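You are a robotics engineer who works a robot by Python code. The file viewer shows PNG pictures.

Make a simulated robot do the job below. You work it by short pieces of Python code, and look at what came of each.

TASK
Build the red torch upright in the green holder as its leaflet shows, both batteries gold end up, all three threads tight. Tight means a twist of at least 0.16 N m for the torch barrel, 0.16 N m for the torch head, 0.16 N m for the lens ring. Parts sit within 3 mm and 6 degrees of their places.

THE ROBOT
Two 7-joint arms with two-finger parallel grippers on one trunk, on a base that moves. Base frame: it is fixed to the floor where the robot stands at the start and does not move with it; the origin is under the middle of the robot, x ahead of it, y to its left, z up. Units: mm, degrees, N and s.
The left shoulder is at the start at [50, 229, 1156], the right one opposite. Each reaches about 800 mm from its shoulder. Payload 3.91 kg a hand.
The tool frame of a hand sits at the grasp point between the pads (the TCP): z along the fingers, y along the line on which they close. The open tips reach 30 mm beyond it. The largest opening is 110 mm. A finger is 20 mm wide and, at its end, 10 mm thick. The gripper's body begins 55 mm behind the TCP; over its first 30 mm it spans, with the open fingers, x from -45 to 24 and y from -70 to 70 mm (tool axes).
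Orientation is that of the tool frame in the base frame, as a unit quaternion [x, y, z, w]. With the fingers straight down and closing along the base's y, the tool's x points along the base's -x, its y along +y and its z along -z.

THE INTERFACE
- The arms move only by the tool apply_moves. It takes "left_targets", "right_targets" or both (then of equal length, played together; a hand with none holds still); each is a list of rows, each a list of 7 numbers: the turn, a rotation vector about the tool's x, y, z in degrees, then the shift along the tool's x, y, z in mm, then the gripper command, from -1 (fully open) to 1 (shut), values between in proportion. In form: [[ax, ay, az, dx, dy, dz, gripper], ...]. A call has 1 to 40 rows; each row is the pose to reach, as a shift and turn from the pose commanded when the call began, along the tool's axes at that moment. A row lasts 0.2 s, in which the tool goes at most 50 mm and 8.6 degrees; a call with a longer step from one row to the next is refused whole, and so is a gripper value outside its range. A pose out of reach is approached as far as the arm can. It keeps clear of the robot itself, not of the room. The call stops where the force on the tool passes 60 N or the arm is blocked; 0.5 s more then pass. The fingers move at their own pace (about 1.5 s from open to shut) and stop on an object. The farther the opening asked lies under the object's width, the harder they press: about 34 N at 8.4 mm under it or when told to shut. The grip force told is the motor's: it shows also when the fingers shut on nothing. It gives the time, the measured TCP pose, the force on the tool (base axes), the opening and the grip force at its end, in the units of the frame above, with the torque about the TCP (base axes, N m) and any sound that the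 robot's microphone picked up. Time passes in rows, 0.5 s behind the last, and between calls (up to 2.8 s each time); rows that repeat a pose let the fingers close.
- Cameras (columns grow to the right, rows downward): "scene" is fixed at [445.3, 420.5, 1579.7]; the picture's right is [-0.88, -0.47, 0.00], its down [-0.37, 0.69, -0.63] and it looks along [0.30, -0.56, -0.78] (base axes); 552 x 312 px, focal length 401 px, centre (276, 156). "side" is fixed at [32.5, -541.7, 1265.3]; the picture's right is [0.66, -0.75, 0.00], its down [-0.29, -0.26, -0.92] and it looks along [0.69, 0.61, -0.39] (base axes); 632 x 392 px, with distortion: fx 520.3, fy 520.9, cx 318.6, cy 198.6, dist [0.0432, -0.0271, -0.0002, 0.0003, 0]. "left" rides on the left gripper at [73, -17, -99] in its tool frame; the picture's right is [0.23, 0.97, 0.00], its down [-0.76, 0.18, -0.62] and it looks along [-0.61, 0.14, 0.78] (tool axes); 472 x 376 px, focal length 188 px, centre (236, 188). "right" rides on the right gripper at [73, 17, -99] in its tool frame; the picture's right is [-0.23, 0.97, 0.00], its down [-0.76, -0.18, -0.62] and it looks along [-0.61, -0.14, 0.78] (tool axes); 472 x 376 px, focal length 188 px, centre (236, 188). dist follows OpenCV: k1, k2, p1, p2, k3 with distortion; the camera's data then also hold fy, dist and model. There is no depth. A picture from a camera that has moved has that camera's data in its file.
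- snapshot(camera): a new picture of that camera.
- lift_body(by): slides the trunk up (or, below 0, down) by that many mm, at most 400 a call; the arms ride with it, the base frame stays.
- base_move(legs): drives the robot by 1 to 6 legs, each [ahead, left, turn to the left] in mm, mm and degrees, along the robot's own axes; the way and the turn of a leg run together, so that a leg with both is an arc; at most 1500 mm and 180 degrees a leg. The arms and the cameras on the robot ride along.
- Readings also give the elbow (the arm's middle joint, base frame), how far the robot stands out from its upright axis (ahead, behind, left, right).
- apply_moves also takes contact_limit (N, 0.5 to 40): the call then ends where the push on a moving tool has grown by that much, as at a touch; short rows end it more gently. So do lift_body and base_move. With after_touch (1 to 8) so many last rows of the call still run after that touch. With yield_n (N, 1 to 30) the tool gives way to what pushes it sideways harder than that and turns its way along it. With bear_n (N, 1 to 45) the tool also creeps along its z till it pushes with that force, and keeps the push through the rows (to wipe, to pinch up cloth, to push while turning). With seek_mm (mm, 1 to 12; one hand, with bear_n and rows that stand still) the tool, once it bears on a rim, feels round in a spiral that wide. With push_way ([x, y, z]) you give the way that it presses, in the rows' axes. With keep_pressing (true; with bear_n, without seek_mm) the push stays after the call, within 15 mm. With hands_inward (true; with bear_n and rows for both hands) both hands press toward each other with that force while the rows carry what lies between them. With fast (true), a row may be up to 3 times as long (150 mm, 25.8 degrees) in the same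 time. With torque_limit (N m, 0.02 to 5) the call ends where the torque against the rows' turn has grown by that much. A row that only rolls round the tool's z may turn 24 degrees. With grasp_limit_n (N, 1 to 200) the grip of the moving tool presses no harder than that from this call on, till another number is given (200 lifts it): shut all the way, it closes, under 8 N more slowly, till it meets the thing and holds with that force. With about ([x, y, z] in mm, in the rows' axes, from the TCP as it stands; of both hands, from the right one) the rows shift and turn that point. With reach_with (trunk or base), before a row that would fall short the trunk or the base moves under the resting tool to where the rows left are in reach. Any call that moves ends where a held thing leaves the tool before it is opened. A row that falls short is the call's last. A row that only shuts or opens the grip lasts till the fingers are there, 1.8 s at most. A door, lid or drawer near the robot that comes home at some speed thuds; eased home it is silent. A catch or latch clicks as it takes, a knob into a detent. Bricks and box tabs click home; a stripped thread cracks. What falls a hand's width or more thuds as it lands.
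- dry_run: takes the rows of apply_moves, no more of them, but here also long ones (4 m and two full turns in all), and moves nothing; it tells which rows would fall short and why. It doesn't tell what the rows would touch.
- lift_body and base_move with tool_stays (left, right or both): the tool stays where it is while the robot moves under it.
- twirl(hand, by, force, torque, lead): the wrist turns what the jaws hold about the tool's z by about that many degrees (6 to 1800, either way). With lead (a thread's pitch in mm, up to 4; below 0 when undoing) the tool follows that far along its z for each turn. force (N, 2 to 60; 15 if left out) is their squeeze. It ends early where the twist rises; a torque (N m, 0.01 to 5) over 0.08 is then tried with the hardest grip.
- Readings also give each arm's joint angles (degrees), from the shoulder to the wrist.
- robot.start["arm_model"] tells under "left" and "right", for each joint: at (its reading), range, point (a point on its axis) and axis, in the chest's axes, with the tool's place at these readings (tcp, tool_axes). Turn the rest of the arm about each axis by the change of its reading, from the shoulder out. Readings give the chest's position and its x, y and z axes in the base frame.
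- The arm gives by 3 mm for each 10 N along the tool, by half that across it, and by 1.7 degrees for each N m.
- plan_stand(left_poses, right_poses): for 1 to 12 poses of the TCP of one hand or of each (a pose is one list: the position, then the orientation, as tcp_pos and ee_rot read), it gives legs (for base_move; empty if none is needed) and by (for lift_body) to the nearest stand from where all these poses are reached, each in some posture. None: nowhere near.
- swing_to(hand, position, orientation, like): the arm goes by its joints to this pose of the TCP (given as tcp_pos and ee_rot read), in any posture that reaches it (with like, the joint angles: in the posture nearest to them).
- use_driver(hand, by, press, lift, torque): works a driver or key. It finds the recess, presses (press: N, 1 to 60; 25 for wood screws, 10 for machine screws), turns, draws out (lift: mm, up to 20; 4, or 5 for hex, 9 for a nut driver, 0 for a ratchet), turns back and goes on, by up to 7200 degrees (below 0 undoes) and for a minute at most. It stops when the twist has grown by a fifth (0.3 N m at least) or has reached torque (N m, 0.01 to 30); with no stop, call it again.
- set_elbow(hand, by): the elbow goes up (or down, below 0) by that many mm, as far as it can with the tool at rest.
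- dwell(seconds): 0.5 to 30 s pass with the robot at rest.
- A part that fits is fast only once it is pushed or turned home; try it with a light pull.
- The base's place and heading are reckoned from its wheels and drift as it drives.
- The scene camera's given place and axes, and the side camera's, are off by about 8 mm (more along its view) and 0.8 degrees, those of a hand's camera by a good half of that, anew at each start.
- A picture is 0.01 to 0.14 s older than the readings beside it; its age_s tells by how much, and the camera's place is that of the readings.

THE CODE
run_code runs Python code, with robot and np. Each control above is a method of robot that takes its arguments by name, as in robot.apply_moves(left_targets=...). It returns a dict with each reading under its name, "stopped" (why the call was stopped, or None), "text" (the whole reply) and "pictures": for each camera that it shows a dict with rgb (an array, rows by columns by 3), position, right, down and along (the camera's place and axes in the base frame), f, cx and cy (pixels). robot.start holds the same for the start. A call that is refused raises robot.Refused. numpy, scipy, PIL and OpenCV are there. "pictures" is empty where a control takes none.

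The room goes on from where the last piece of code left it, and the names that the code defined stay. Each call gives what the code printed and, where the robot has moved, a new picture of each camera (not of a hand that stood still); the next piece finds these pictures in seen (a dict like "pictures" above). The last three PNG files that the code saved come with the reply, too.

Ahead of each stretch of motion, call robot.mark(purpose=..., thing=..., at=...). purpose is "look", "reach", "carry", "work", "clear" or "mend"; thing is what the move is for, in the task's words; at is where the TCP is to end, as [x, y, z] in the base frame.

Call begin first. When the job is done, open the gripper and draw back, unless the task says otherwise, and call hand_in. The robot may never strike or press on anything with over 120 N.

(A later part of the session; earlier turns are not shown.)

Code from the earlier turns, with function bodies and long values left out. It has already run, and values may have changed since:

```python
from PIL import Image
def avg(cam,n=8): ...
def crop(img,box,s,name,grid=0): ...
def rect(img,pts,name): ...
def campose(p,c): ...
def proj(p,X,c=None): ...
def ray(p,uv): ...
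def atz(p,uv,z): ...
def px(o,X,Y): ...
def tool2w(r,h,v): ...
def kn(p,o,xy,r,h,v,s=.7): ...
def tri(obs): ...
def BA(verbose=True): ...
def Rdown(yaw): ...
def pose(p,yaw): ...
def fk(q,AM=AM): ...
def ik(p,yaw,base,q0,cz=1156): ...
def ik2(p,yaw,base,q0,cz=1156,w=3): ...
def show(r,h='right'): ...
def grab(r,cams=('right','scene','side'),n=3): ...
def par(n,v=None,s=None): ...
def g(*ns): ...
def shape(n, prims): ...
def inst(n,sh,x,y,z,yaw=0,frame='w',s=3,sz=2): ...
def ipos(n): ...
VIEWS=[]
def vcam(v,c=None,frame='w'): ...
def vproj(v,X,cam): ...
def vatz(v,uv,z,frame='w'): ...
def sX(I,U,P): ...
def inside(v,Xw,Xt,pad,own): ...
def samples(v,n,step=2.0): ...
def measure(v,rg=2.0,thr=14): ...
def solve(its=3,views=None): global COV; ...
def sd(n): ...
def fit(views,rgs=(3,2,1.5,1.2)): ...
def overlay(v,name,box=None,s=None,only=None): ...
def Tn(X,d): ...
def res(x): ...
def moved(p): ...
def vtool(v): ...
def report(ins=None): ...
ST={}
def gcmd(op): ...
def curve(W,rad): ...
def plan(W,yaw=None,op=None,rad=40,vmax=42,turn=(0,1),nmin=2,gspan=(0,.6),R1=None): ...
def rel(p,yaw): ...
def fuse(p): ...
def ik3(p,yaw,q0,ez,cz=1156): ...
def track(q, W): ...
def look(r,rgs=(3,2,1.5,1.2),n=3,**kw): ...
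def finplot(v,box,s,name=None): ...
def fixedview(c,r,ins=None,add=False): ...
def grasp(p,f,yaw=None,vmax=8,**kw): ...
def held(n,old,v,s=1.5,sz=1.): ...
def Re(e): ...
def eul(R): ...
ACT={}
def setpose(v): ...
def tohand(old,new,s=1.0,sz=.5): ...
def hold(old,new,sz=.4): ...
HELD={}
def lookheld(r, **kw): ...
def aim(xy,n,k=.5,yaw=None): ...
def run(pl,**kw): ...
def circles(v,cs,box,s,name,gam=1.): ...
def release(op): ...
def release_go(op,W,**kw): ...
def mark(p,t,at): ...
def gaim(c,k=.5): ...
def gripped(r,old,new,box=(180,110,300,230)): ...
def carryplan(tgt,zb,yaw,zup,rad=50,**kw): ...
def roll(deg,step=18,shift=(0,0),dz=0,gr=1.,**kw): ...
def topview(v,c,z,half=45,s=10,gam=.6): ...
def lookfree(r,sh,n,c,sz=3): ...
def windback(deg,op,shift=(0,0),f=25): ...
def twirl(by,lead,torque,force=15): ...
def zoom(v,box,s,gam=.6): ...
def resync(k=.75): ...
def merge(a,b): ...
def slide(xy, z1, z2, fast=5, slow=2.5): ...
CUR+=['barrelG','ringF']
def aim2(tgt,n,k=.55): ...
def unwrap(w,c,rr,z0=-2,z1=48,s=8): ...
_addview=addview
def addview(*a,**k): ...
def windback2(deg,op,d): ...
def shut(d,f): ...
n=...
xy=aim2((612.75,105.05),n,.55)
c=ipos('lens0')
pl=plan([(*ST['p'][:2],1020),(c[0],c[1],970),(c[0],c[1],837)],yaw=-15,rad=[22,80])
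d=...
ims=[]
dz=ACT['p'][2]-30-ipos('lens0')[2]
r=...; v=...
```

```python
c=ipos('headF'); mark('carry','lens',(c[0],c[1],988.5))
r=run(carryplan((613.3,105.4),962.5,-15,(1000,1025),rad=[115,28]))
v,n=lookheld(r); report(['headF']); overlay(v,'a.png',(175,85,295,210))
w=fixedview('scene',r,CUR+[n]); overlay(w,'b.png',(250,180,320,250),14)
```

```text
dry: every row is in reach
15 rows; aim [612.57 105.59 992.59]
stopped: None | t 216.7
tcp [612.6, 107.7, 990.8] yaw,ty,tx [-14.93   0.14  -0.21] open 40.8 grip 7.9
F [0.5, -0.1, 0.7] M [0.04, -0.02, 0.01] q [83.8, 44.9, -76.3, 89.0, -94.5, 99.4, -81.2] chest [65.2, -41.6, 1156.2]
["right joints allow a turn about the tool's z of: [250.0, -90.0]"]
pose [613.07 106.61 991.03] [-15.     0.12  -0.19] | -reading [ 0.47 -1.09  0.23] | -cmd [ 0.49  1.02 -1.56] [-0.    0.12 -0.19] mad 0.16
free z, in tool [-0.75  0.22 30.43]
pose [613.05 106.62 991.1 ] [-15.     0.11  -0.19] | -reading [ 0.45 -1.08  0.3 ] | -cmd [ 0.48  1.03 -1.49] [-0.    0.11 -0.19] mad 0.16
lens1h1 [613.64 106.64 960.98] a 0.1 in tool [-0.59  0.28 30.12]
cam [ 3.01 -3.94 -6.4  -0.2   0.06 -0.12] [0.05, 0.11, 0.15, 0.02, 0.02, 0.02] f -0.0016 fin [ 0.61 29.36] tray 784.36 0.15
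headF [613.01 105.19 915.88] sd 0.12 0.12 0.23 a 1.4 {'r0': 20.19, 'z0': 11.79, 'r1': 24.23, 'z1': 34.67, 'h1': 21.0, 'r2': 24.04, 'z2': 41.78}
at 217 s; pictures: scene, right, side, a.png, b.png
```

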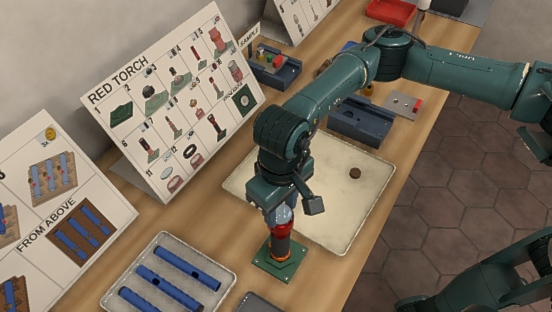

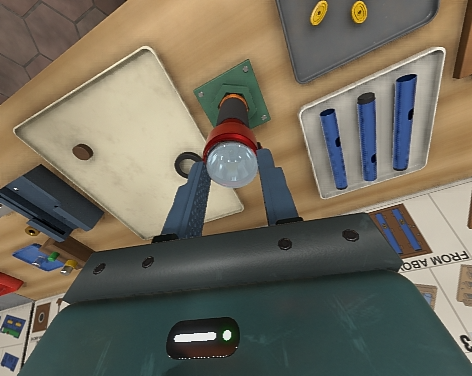

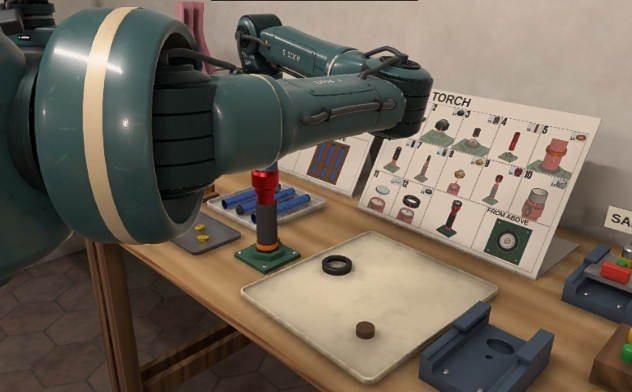

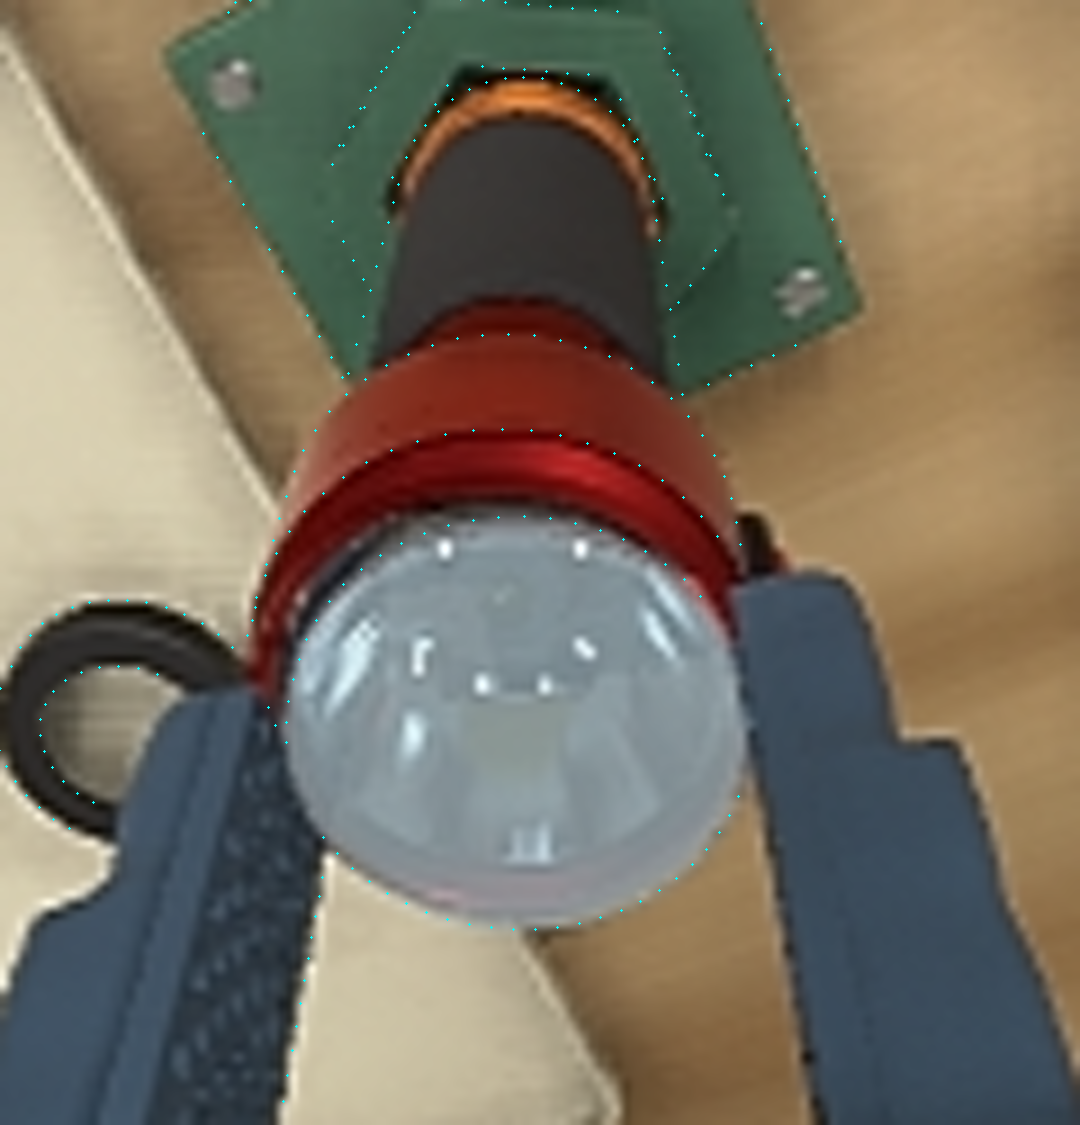

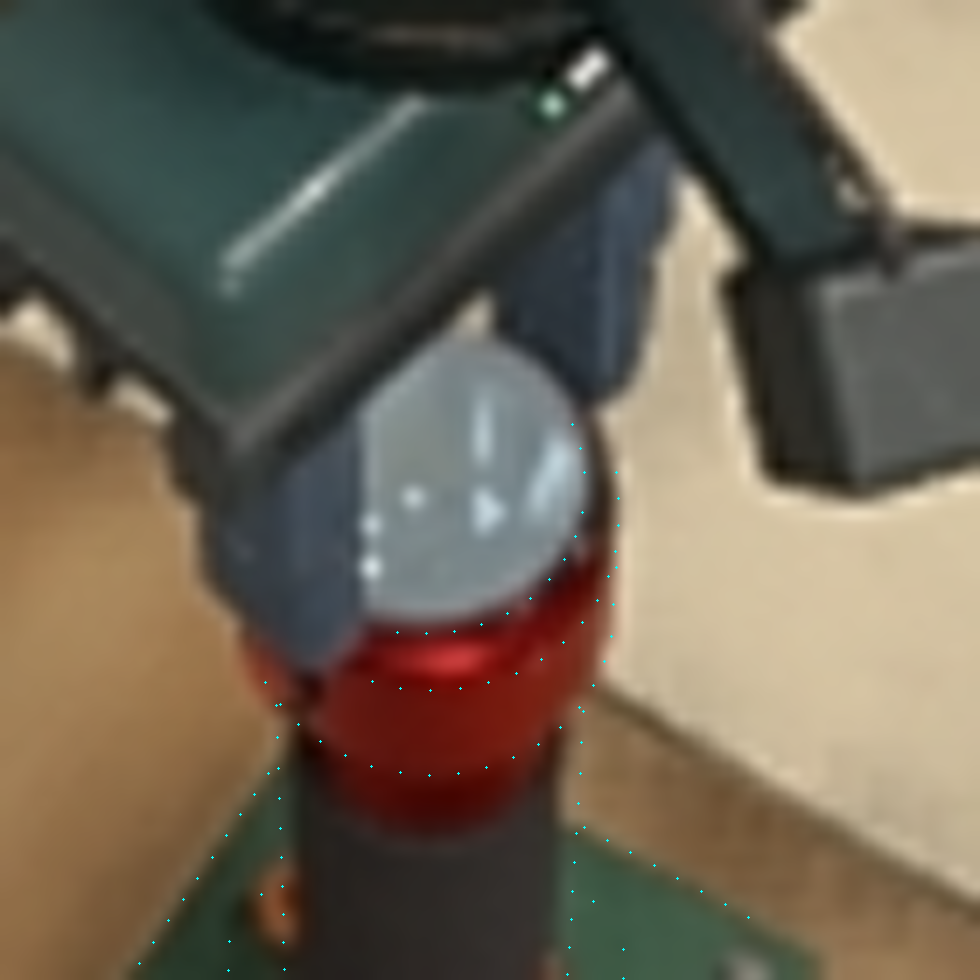

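```python
xy=aim2((612.95,105.15),n,.8)
r=run(slide(xy,ST['p'][2]-2.4,ST['p'][2]-2.4,slow=1),contact_limit=2.5)
v,n=lookheld(r); report(['headF']); overlay(v,'a.png',(175,85,295,210))
```

```text
3 rows; aim [612.01 104.33 990.19]
stopped: None | t 217.6
tcp [611.5, 105.9, 990.5] yaw,ty,tx [-14.93   0.13  -0.1 ] open 40.8 grip 7.9
F [0.1, -0.4, -0.1] M [0.0, -0.02, -0.01] q [83.6, 45.3, -76.3, 89.7, -94.5, 99.2, -80.9] chest [65.2, -41.5, 1156.2]
["right joints allow a turn about the tool's z of: [250.0, -90.0]"]
pose [611.79 105.01 990.15] [-14.97   0.13  -0.14] | -reading [ 0.29 -0.89 -0.35] | -cmd [-0.23  0.68 -0.04] [ 0.03  0.13 -0.14] mad 0.13
free z, in tool [-0.7   0.05 30.47]
pose [611.78 105.02 990.18] [-14.97   0.13  -0.13] | -reading [ 0.28 -0.88 -0.32] | -cmd [-0.23  0.69 -0.01] [ 0.03  0.13 -0.13] mad 0.13
lens1h2 [612.17 104.94 960.1 ] a 0.4 in tool [-0.45  0.11 30.08]
cam [ 3.01 -3.93 -6.4  -0.2   0.06 -0.12] [0.05, 0.11, 0.15, 0.02, 0.02, 0.02] f -0.0016 fin [ 0.61 29.36] tray 784.35 0.14
headF [613.03 105.23 915.89] sd 0.12 0.11 0.22 a 1.5 {'r0': 20.19, 'z0': 11.79, 'r1': 24.23, 'z1': 34.68, 'h1': 21.0, 'r2': 24.04, 'z2': 41.78}
at 218 s; pictures: scene, side, a.png
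```

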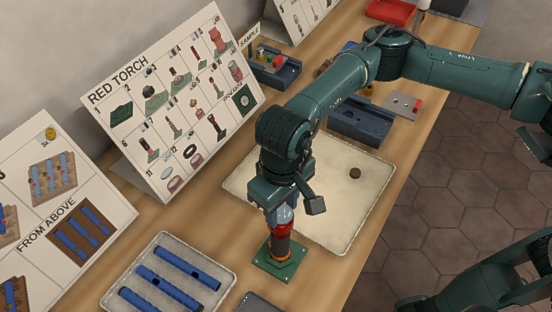

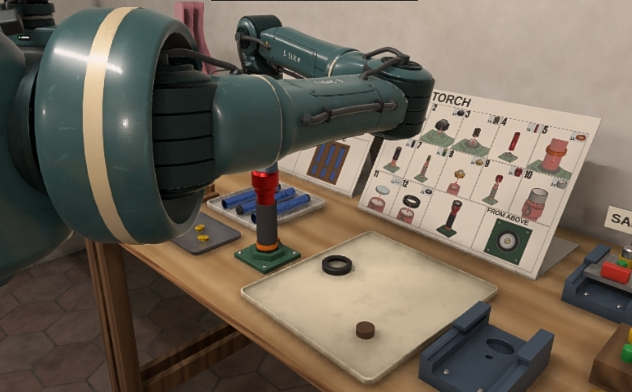

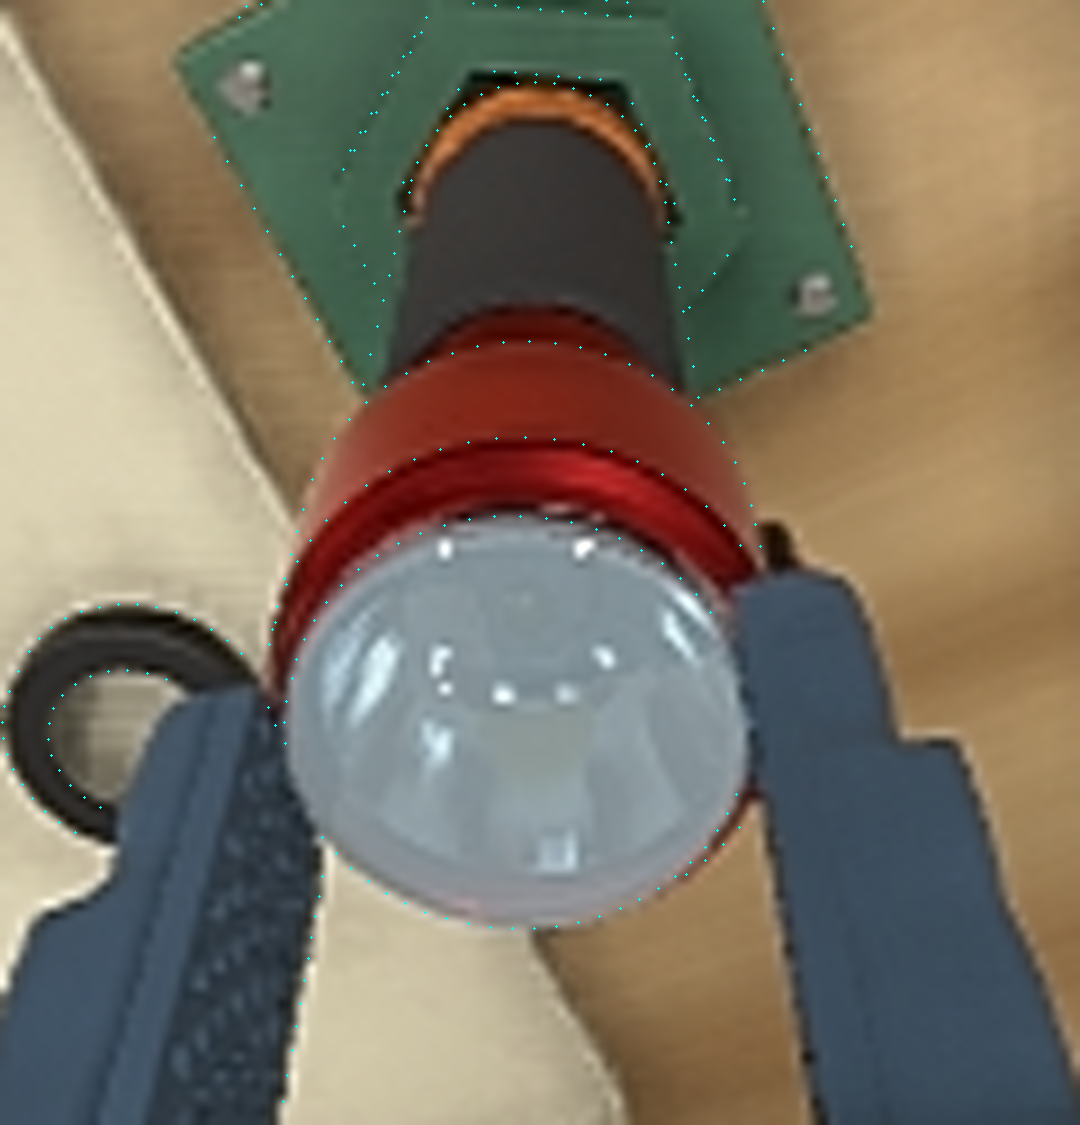

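```python
r=run(slide(ST['p'][:2]+[.55,.3],ST['p'][2]-1.5,ST['p'][2]-1.5,slow=1),contact_limit=2.5)
v,n=lookheld(r); off=(ipos(n)-ipos('headF'))[:2]; print('off',off)
if np.linalg.norm(off)<.85:
    mark('clear','lens',ST['p']); r=release(48)
    inst('lensF','lens',613,105.2,954.7,s=1,sz=1.5); v=look(r); c=ipos('headF')
    circles(v,[(c[0],c[1],958.4,20.5)],(195,125,270,200),14,'a.png',.8)
    w=fixedview('scene',r,CUR); Image.fromarray(zoom(w,(255,190,315,245),14,.8)).save('b.png')
else: overlay(v,'a.png',(175,85,295,210))
```

```text
2 rows; aim [612.56 104.63 988.69]
stopped: stopped in row 2 (right hand): the force on the tool changed by as much as was asked; the commanded pose now lies on the row's line, as far along as the tool got | t 218.7
tcp [613.2, 105.9, 991.5] yaw,ty,tx [-14.93   0.13  -0.1 ] open 40.8 grip 7.8
F [-0.2, 0.7, 0.4] M [-0.02, 0.03, -0.03] q [83.6, 45.1, -76.3, 89.2, -94.6, 99.2, -81.2] chest [65.1, -41.5, 1156.1]
["right joints allow a turn about the tool's z of: [250.0, -90.0]"]
pose [613.04 105.72 990.39] [-14.93   0.09  -0.07] | -reading [-0.16 -0.18 -1.11] | -cmd [ 0.48  1.09 -1.11] [ 0.07  0.09 -0.07] mad 0.17
free z, in tool [-0.18  0.33 29.61]
pose [613.05 105.71 990.33] [-14.93   0.09  -0.08] | -reading [-0.15 -0.19 -1.17] | -cmd [ 0.49  1.08 -1.17] [ 0.07  0.09 -0.08] mad 0.17
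lens1h3 [613.48 105.78 960.25] a 0.1 in tool [-0.43  0.23 30.08]
off [0.43562228 0.54094458]
1 rows; aim [612.56 104.63 991.5 ]
stopped: None | t 219.3
tcp [613.2, 105.9, 991.4] yaw,ty,tx [-14.93   0.13  -0.1 ] open 47.9 grip 0.0
F [-0.1, 1.0, 0.3] M [0.0, 0.0, 0.01] q [83.6, 45.1, -76.3, 89.2, -94.6, 99.2, -81.2] chest [65.2, -41.5, 1156.2]
["right joints allow a turn about the tool's z of: [250.0, -90.0]"]
pose [613.09 105.79 990.22] [-14.93   0.1   -0.08] | -reading [-0.11 -0.11 -1.18] | -cmd [ 0.53  1.16 -1.28] [ 0.07  0.1  -0.08] mad 0.15
at 219 s; pictures: scene, right, side, a.png, b.png
```

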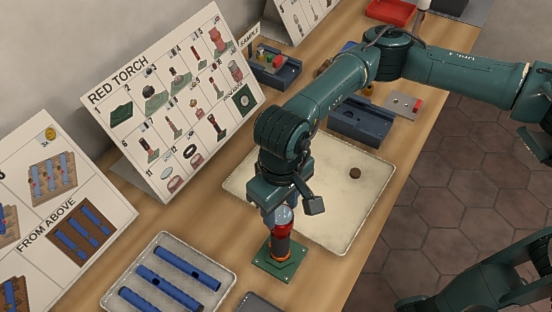

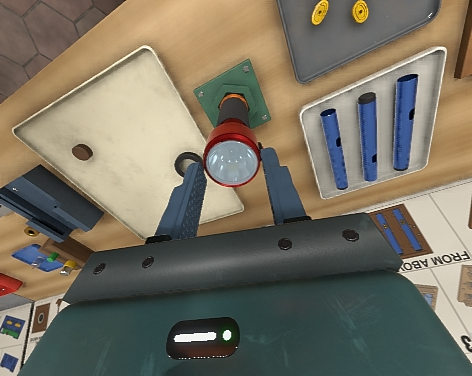

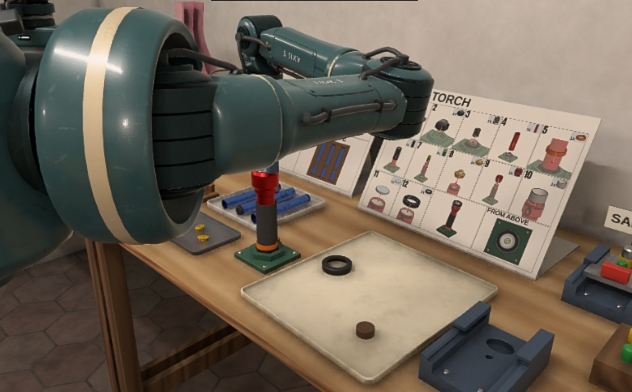

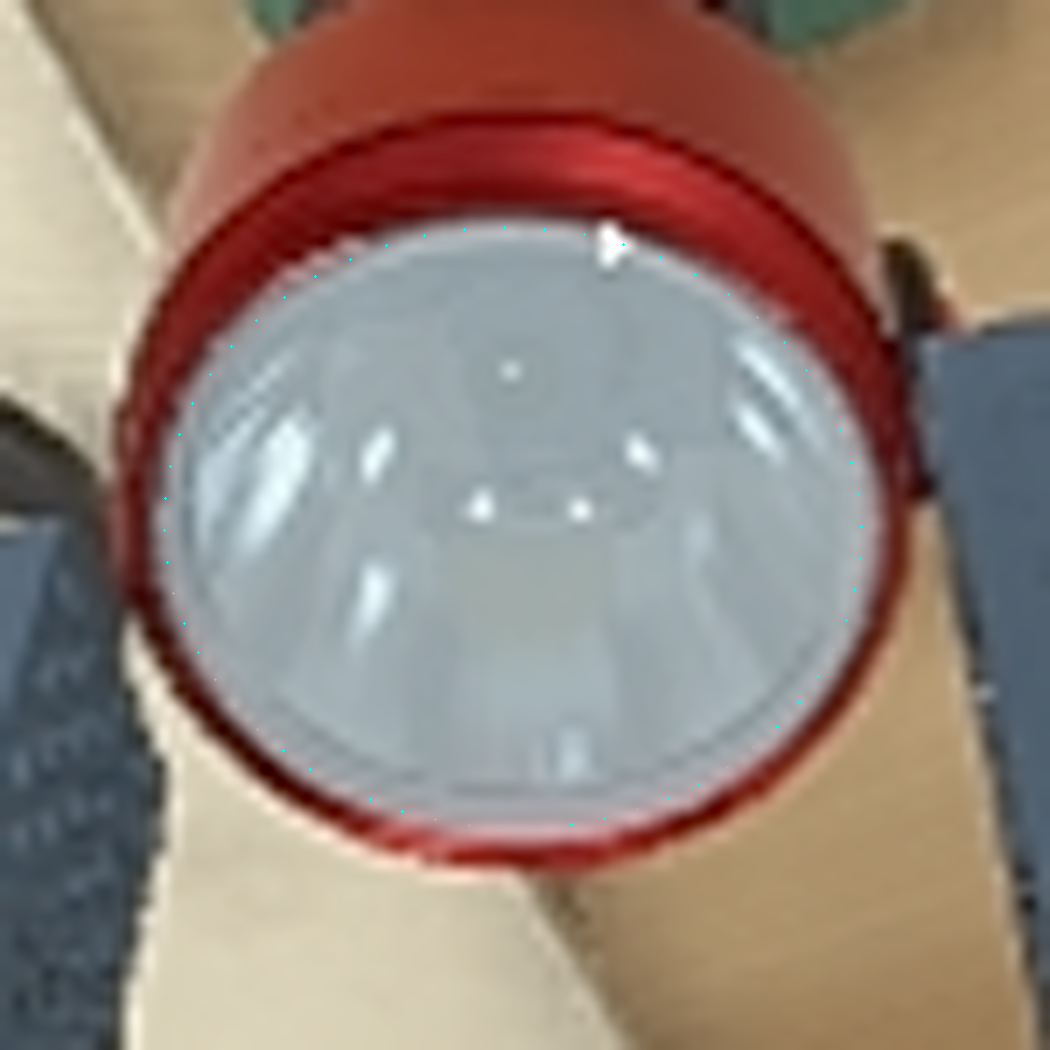

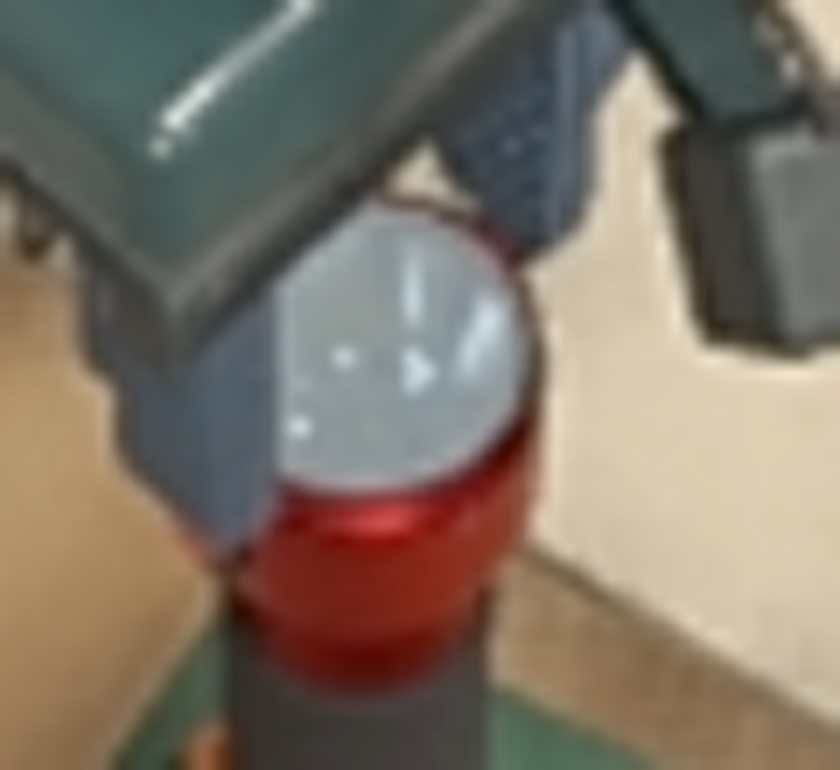

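```python
ST['p'][2]=990.2; resync(.6)
c=ipos('bez0'); mark('reach','lens ring',(c[0],c[1],817))
pl=plan([(*ST['p'][:2],1022),(c[0],c[1],1005),(c[0],c[1],832)],yaw=15,op=69,rad=[22,55],turn=(.08,.85),gspan=(0,1)); print(robot.dry_run(right_targets=pl[0])['text'])
r=run(pl); v=look(r); report(['bez0']); overlay(v,'a.png',(165,95,305,215))
w=fixedview('scene',r,CUR); Image.fromarray(zoom(w,(255,190,315,245),14,.8)).save('b.png')
```

```text
every row is in reach
11 rows; aim [668.79 -19.17 832.  ]
stopped: None | t 222.0
tcp [669.2, -19.3, 831.0] yaw,ty,tx [15.06 -0.02 -0.11] open 69.0 grip 0.1
F [0.1, 0.5, 0.7] M [-0.02, -0.02, -0.03] q [65.2, 61.3, -80.1, 88.0, -101.4, 77.8, -127.7] chest [65.1, -41.6, 1156.2]
["right joints allow a turn about the tool's z of: [300.0, -40.0]"]
pose [668.34 -19.58 831.24] [15.13  0.05 -0.12] | -reading [-0.86 -0.28  0.24] | -cmd [-0.46 -0.41 -0.76] [ 0.13  0.05 -0.12] mad 0.17
cam [ 3.02 -3.94 -6.39 -0.2   0.06 -0.12] [0.05, 0.1, 0.15, 0.02, 0.02, 0.02] f -0.0016 fin [ 0.62 29.4 ] tray 784.32 0.14
bez0 [668.8  -19.17 784.32] sd 0.09 0.07 0.14 a -1.0 {'r0': 27.29, 'z0': 10.61, 'h0': 18.12}
at 222 s; pictures: scene, right, side, a.png, b.png
```

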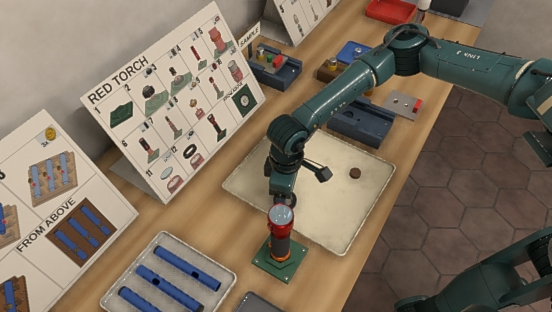

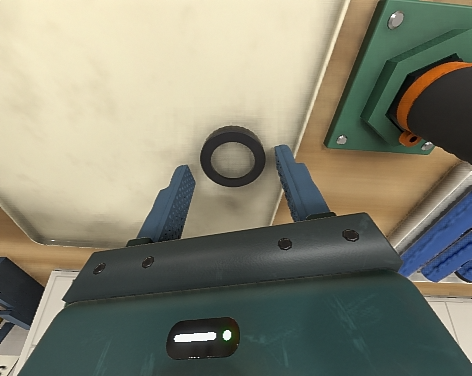

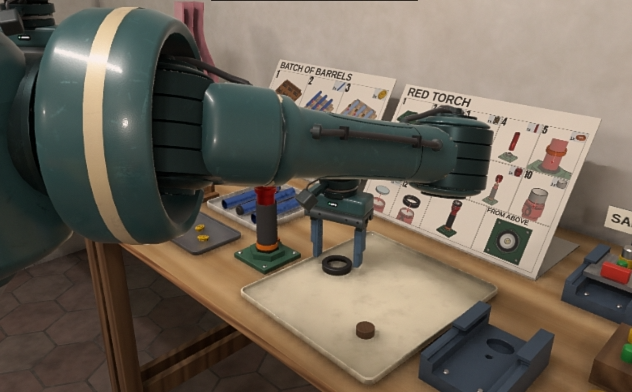

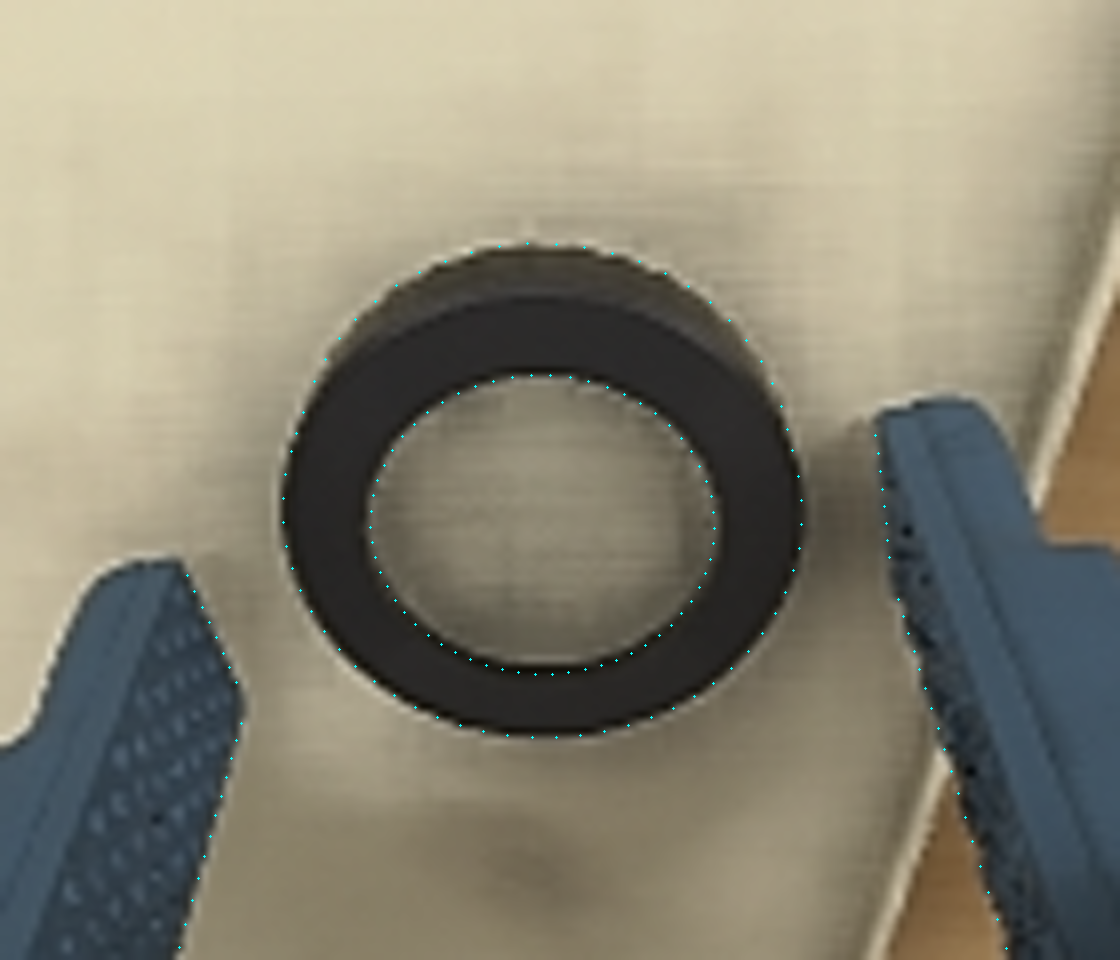

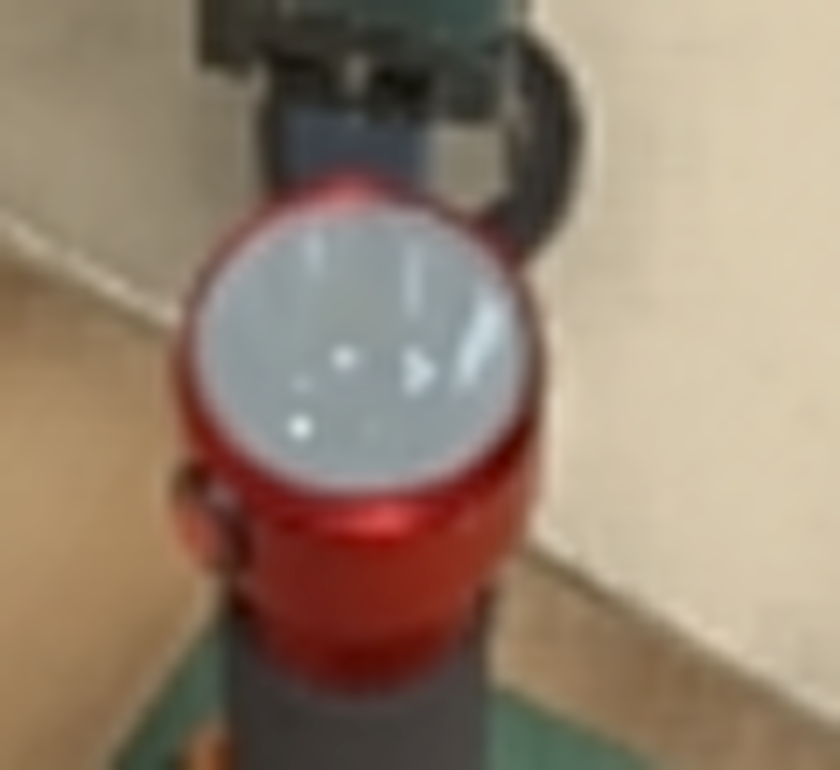

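```python
print(vatz(v,px((165,95,8),925,780),789))
rows,Pp,R1,_=plan([(*gaim(ipos('bez0'),.4),817.3)],vmax=8,op=62,gspan=(0,1)); rows+=[rows[-1][:6]+[1.]]
r=run((rows,Pp,R1,1.),grasp_limit_n=20)
v=gripped(r,'bez0','bez1',(170,100,300,230))
if 51<r['right_opening']<57 and HELD['c'][2]<36:
    c=ipos('headF'); mark('carry','lens ring',(c[0],c[1],990))
    r=run(carryplan((613,105),963.5,55,(1030,1028),rad=[55,28],turn=(.2,.97)))
    v,n=lookheld(r); report(['headF']); overlay(v,'b.png',(170,85,300,215))
```

```text
[705.6794353   29.43534817 789.        ]
4 rows; aim [668.98 -19.01 817.3 ]
stopped: None | t 223.4
tcp [669.4, -18.7, 816.6] yaw,ty,tx [15.17 -0.02 -0.11] open 54.3 grip 14.8
F [-0.4, -0.1, 0.4] M [-0.02, -0.01, 0.02] q [63.9, 60.5, -80.5, 86.4, -102.0, 76.0, -128.2] chest [65.2, -41.5, 1156.2]
["right joints allow a turn about the tool's z of: [300.0, -40.0]"]
pose [669.16 -19.55 816.54] [15.2   0.1  -0.11] | -reading [-0.24 -0.85 -0.06] | -cmd [ 0.18 -0.55 -0.76] [ 0.2   0.1  -0.11] mad 0.17
cam [ 3.02 -3.94 -6.41 -0.2   0.06 -0.12] [0.05, 0.1, 0.15, 0.02, 0.02, 0.02] f -0.0016 fin [ 0.61 29.38] tray 784.35 0.14
bez1 [668.72 -19.64 784.35] sd 0.16 0.17 0.14 a -1.1 {'r0': 27.28, 'z0': 10.6, 'h0': 18.13}
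held [ 0.37  0.08 32.19] -16.3
dry: every row is in reach
12 rows; aim [613.21 105.3  995.69]
stopped: None | t 226.3
tcp [612.3, 104.8, 995.5] yaw,ty,tx [54.77  0.   -0.  ] open 53.9 grip 19.4
F [0.3, -0.5, -0.9] M [-0.04, -0.01, -0.01] q [84.5, 45.2, -76.5, 89.4, -94.0, 99.5, -150.7] chest [65.1, -41.5, 1155.7]
["right joints allow a turn about the tool's z of: [320.0, -20.0]"]
pose [612.38 105.49 995.25] [ 5.478e+01  4.000e-02 -4.000e-02] | -reading [ 0.08  0.69 -0.25] | -cmd [-0.84  0.18 -0.44] [-0.22  0.04 -0.04] mad 0.17
free z, in tool [ 0.46  0.13 32.19]
pose [612.38 105.49 995.24] [ 5.478e+01  4.000e-02 -5.000e-02] | -reading [ 0.08  0.69 -0.26] | -cmd [-0.84  0.19 -0.45] [-0.22  0.04 -0.05] mad 0.17
bez1h1 [611.99 105.16 963.06] a 38.4 in tool [ 0.46  0.12 32.18]
cam [ 3.02 -3.95 -6.4  -0.21  0.06 -0.12] [0.05, 0.1, 0.14, 0.02, 0.02, 0.02] f -0.0015 fin [ 0.61 29.38] tray 784.35 0.14
headF [613.04 105.26 915.98] sd 0.11 0.09 0.2 a 1.4 {'r0': 20.19, 'z0': 11.79, 'r1': 24.24, 'z1': 34.69, 'h1': 21.0, 'r2': 24.06, 'z2': 41.77}
at 226 s; pictures: scene, right, side, a.png, b.png
```

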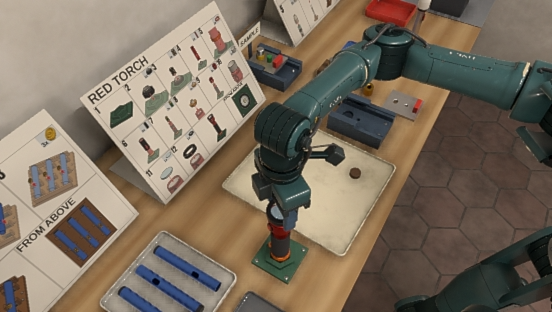

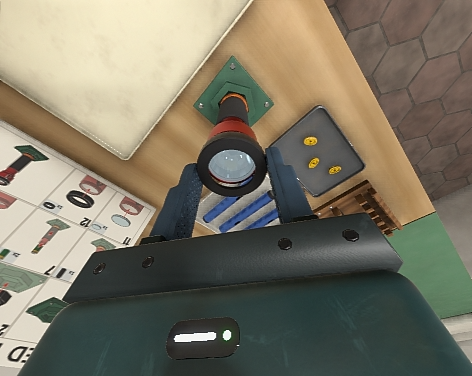

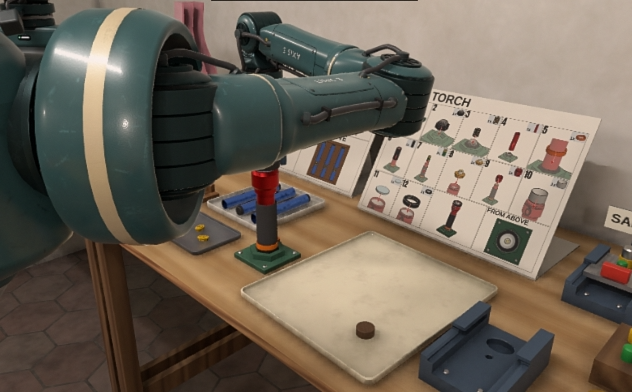

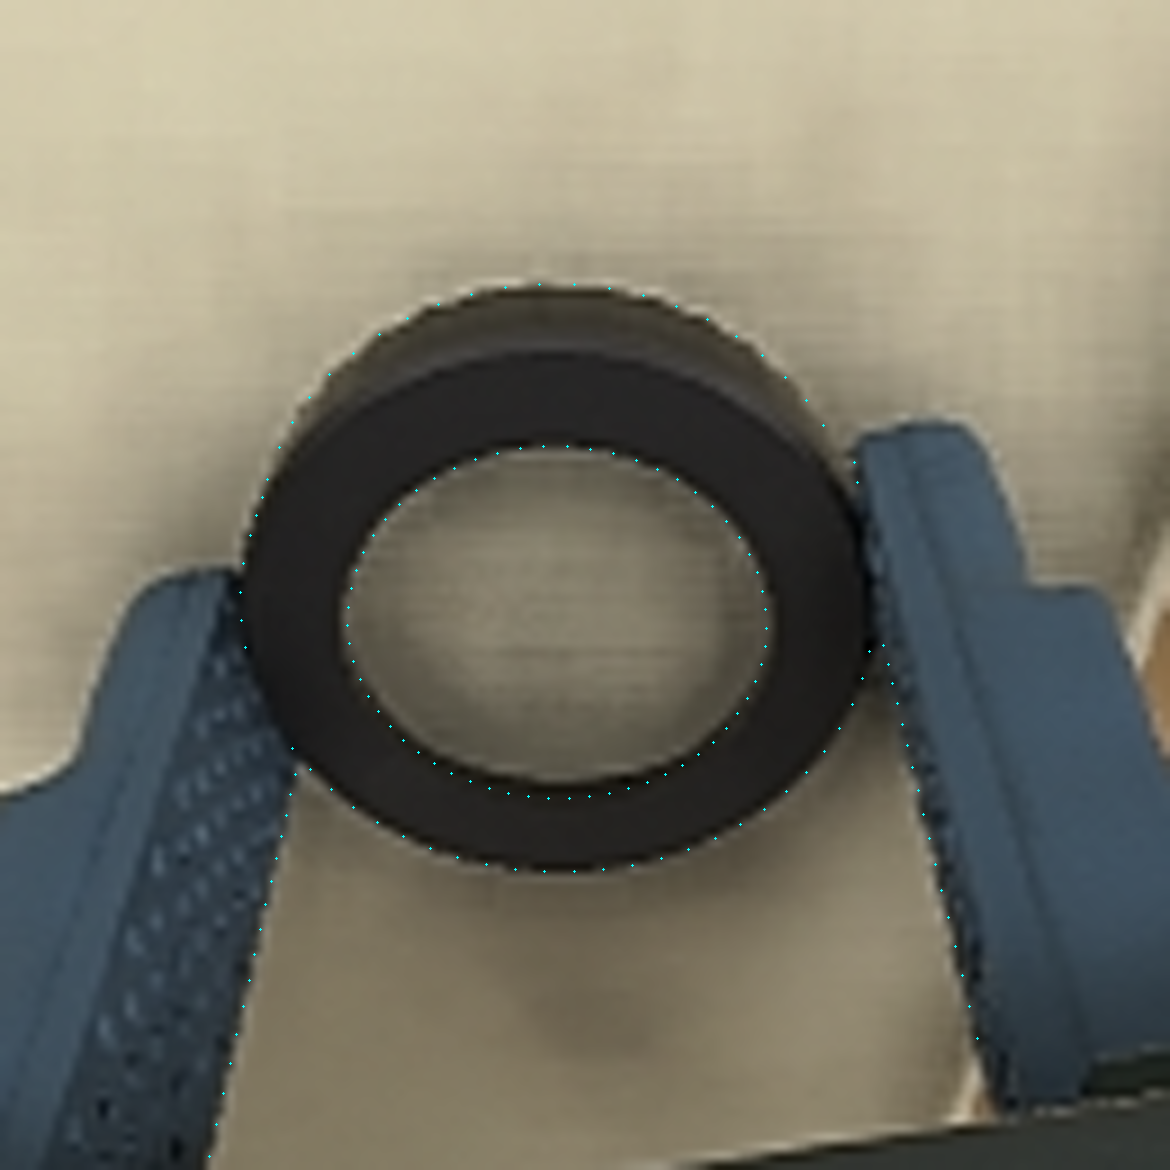

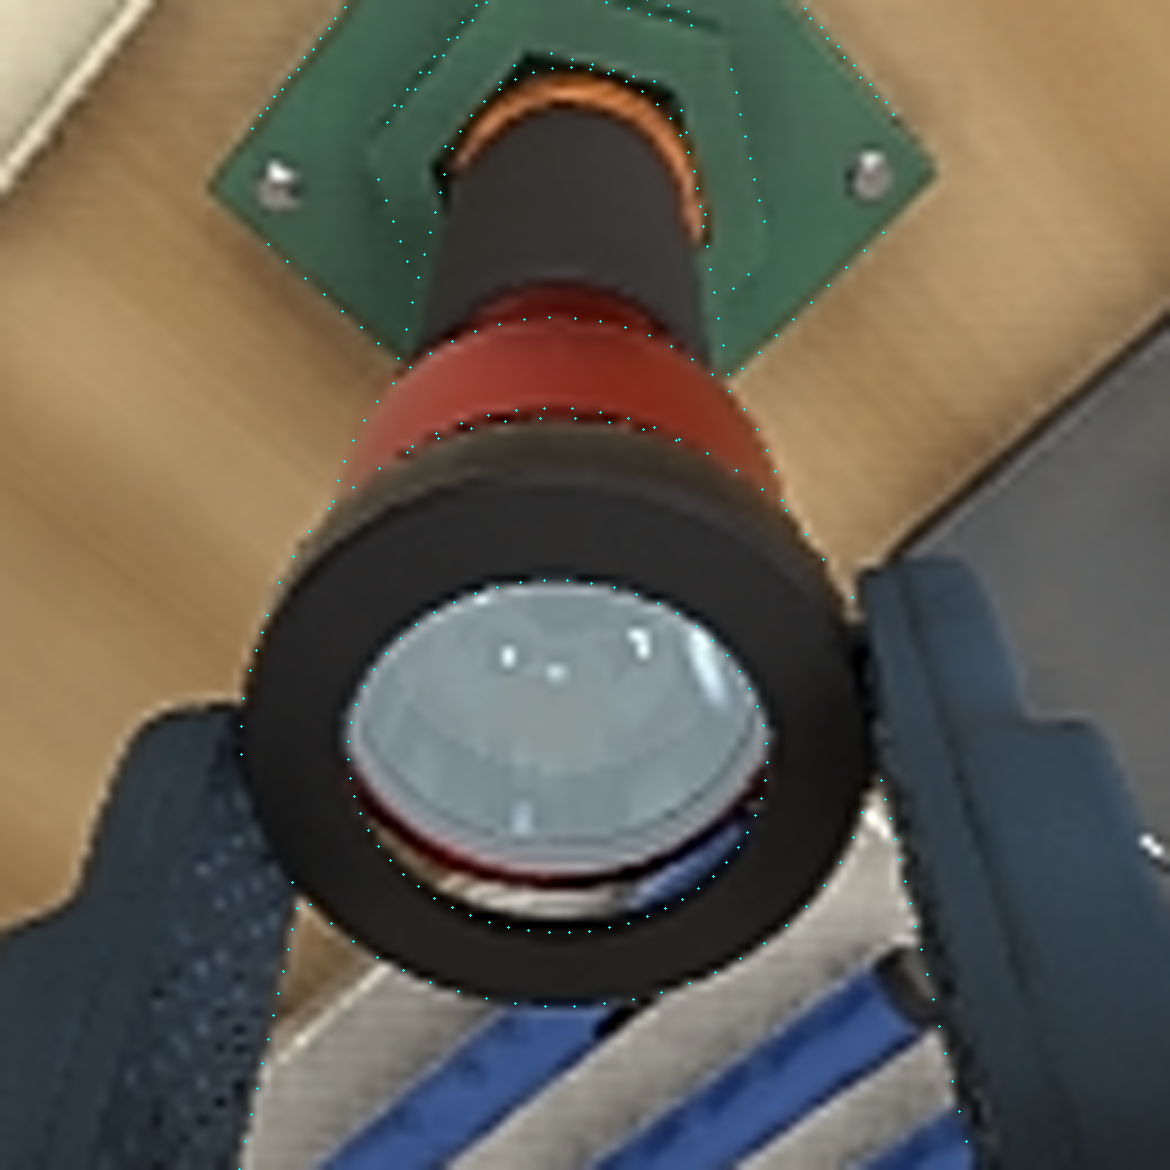

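```python
MEAN=np.array([-.2,0.])
xy=aim2((612.95,105.15),n,.6)
r=run(slide(xy,984,984,slow=2),contact_limit=3)
v,n=lookheld(r); overlay(v,'a.png',(170,85,300,215))
```

```text
6 rows; aim [613.91 105.36 984.  ]
stopped: stopped in row 5 (right hand): the force on the tool changed by as much as was asked; the commanded pose now lies on the row's line, as far along as the tool got | t 227.7
tcp [614.3, 104.1, 989.5] yaw,ty,tx [54.92  0.21  0.15] open 53.9 grip 20.2
F [-0.8, 0.6, 0.5] M [0.12, 0.16, 0.04] q [83.8, 45.6, -76.6, 89.3, -94.2, 98.7, -151.3] chest [65.0, -41.5, 1155.7]
["right joints allow a turn about the tool's z of: [320.0, -20.0]"]
pose [614.27 104.27 989.33] [54.86  0.26  0.16] | -reading [-0.03  0.17 -0.17] | -cmd [ 0.36 -1.09 -0.17] [-0.14  0.26  0.16] mad 0.19
free z, in tool [ 0.41  0.08 32.1 ]
pose [614.31 104.26 989.27] [54.86  0.26  0.16] | -reading [ 0.01  0.16 -0.23] | -cmd [ 0.4  -1.09 -0.23] [-0.14  0.26  0.16] mad 0.2
bez1h2 [613.89 104.08 957.12] a 38.6 in tool [ 0.39  0.07 32.15]
at 228 s; pictures: scene, right, side, a.png
```

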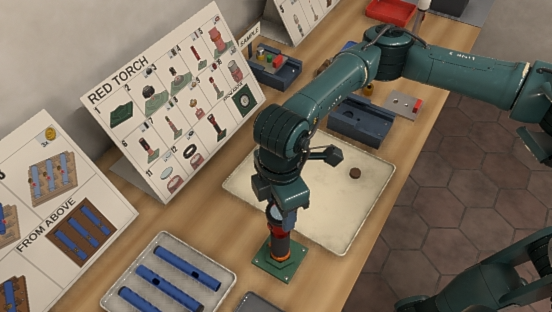

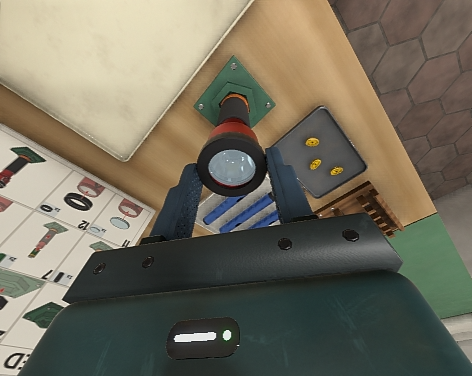

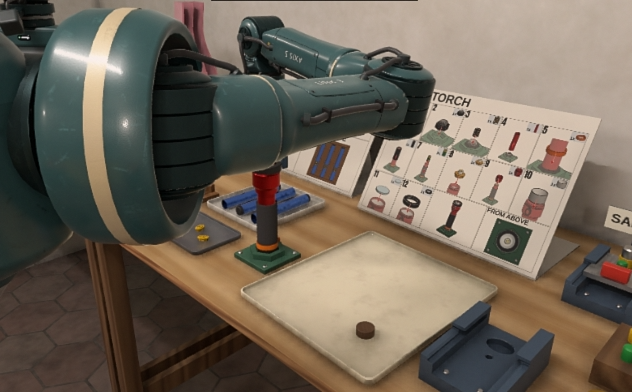

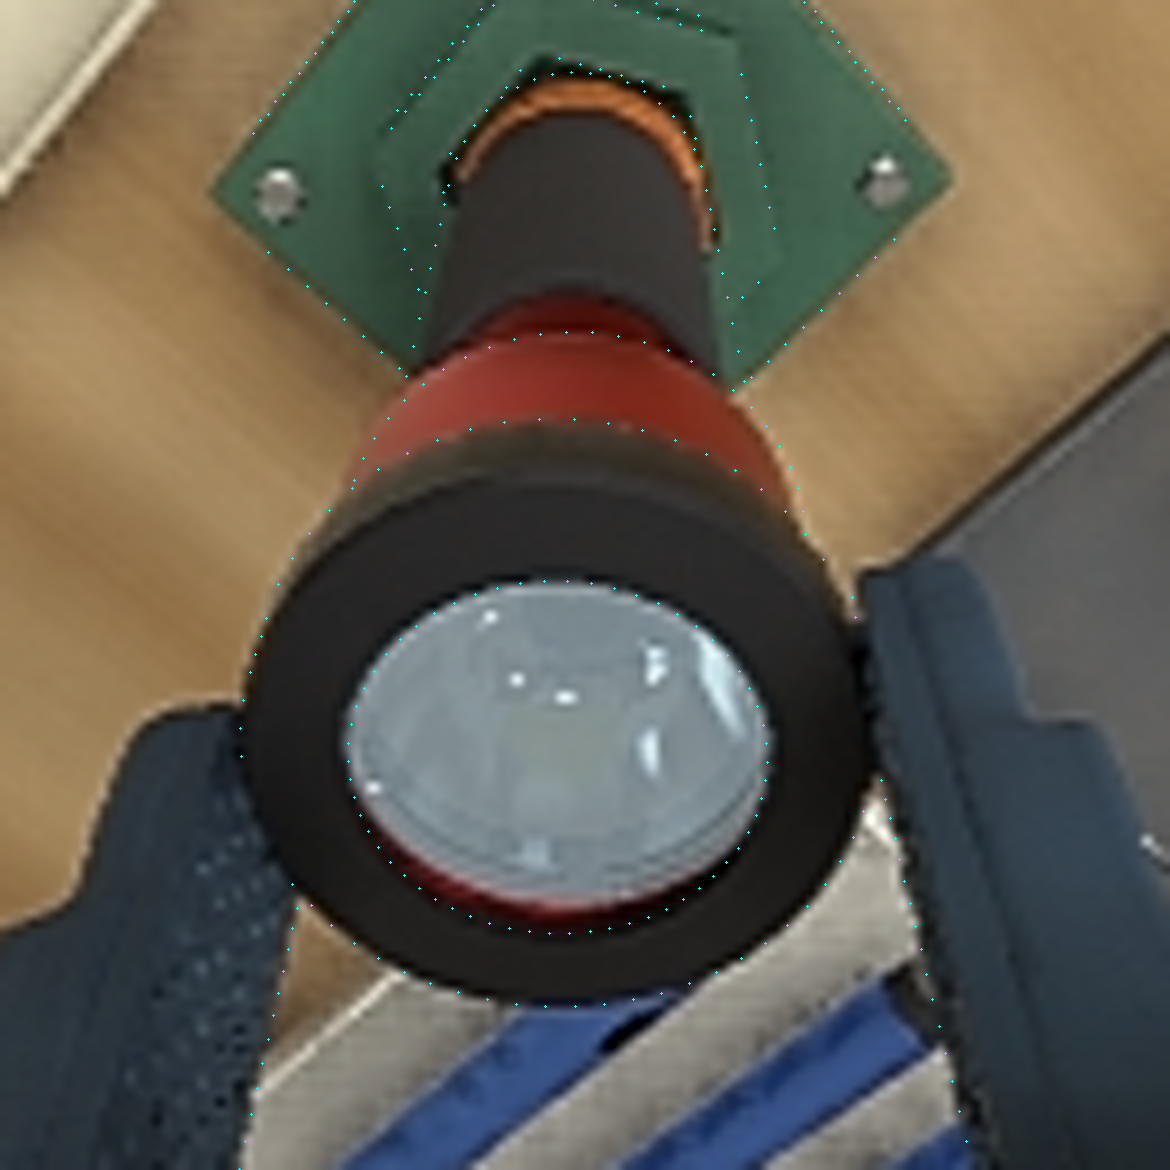

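```python
CUR.remove('headF'); shape('blk2',[(0,24,42,0)]); inst('blk2','blk2',613,105.1,915.7,s=.01,sz=.01); CUR.append('blk2')
def addview(*a,**k):
    w=_addview(*a,**k); w['skip']=('blk','blk2'); return w
mark('work','lens ring',(*ST['p'][:2],983))
r=roll(300,shift=(-.7,.65),about=[.4,0,0],bear_n=4,torque_limit=.15)
v,n=lookheld(r); overlay(v,'a.png',(170,85,300,215))
```

```text
stopped: None | t 231.8
tcp [614.2, 103.7, 988.4] yaw,ty,tx [ 1.1491e+02  9.0000e-02 -3.5000e-01] open 53.9 grip 20.0
F [-0.7, 0.9, 2.7] M [0.0, 0.08, 0.01] q [75.5, 43.4, -64.5, 89.2, -101.0, 105.2, 147.9] chest [64.8, -41.5, 1155.7]
["right joints allow a turn about the tool's z of: [20.0, -320.0]"]
pose [614.68 103.83 988.23] [114.85   0.12  -0.18] | -reading [ 0.48  0.13 -0.17] | -cmd [ 1.87 -2.21 -0.17] [-0.15  0.12 -0.18] mad 0.23
free z, in tool [ 0.45  0.05 32.42]
pose [614.68 103.84 988.21] [114.85   0.12  -0.18] | -reading [ 0.48  0.14 -0.19] | -cmd [ 1.87 -2.21 -0.19] [-0.15  0.12 -0.18] mad 0.23
bez1h3 [614.76 103.21 956.02] a 98.6 in tool [ 0.54  0.08 32.19]
at 232 s; pictures: scene, right, side, a.png
```

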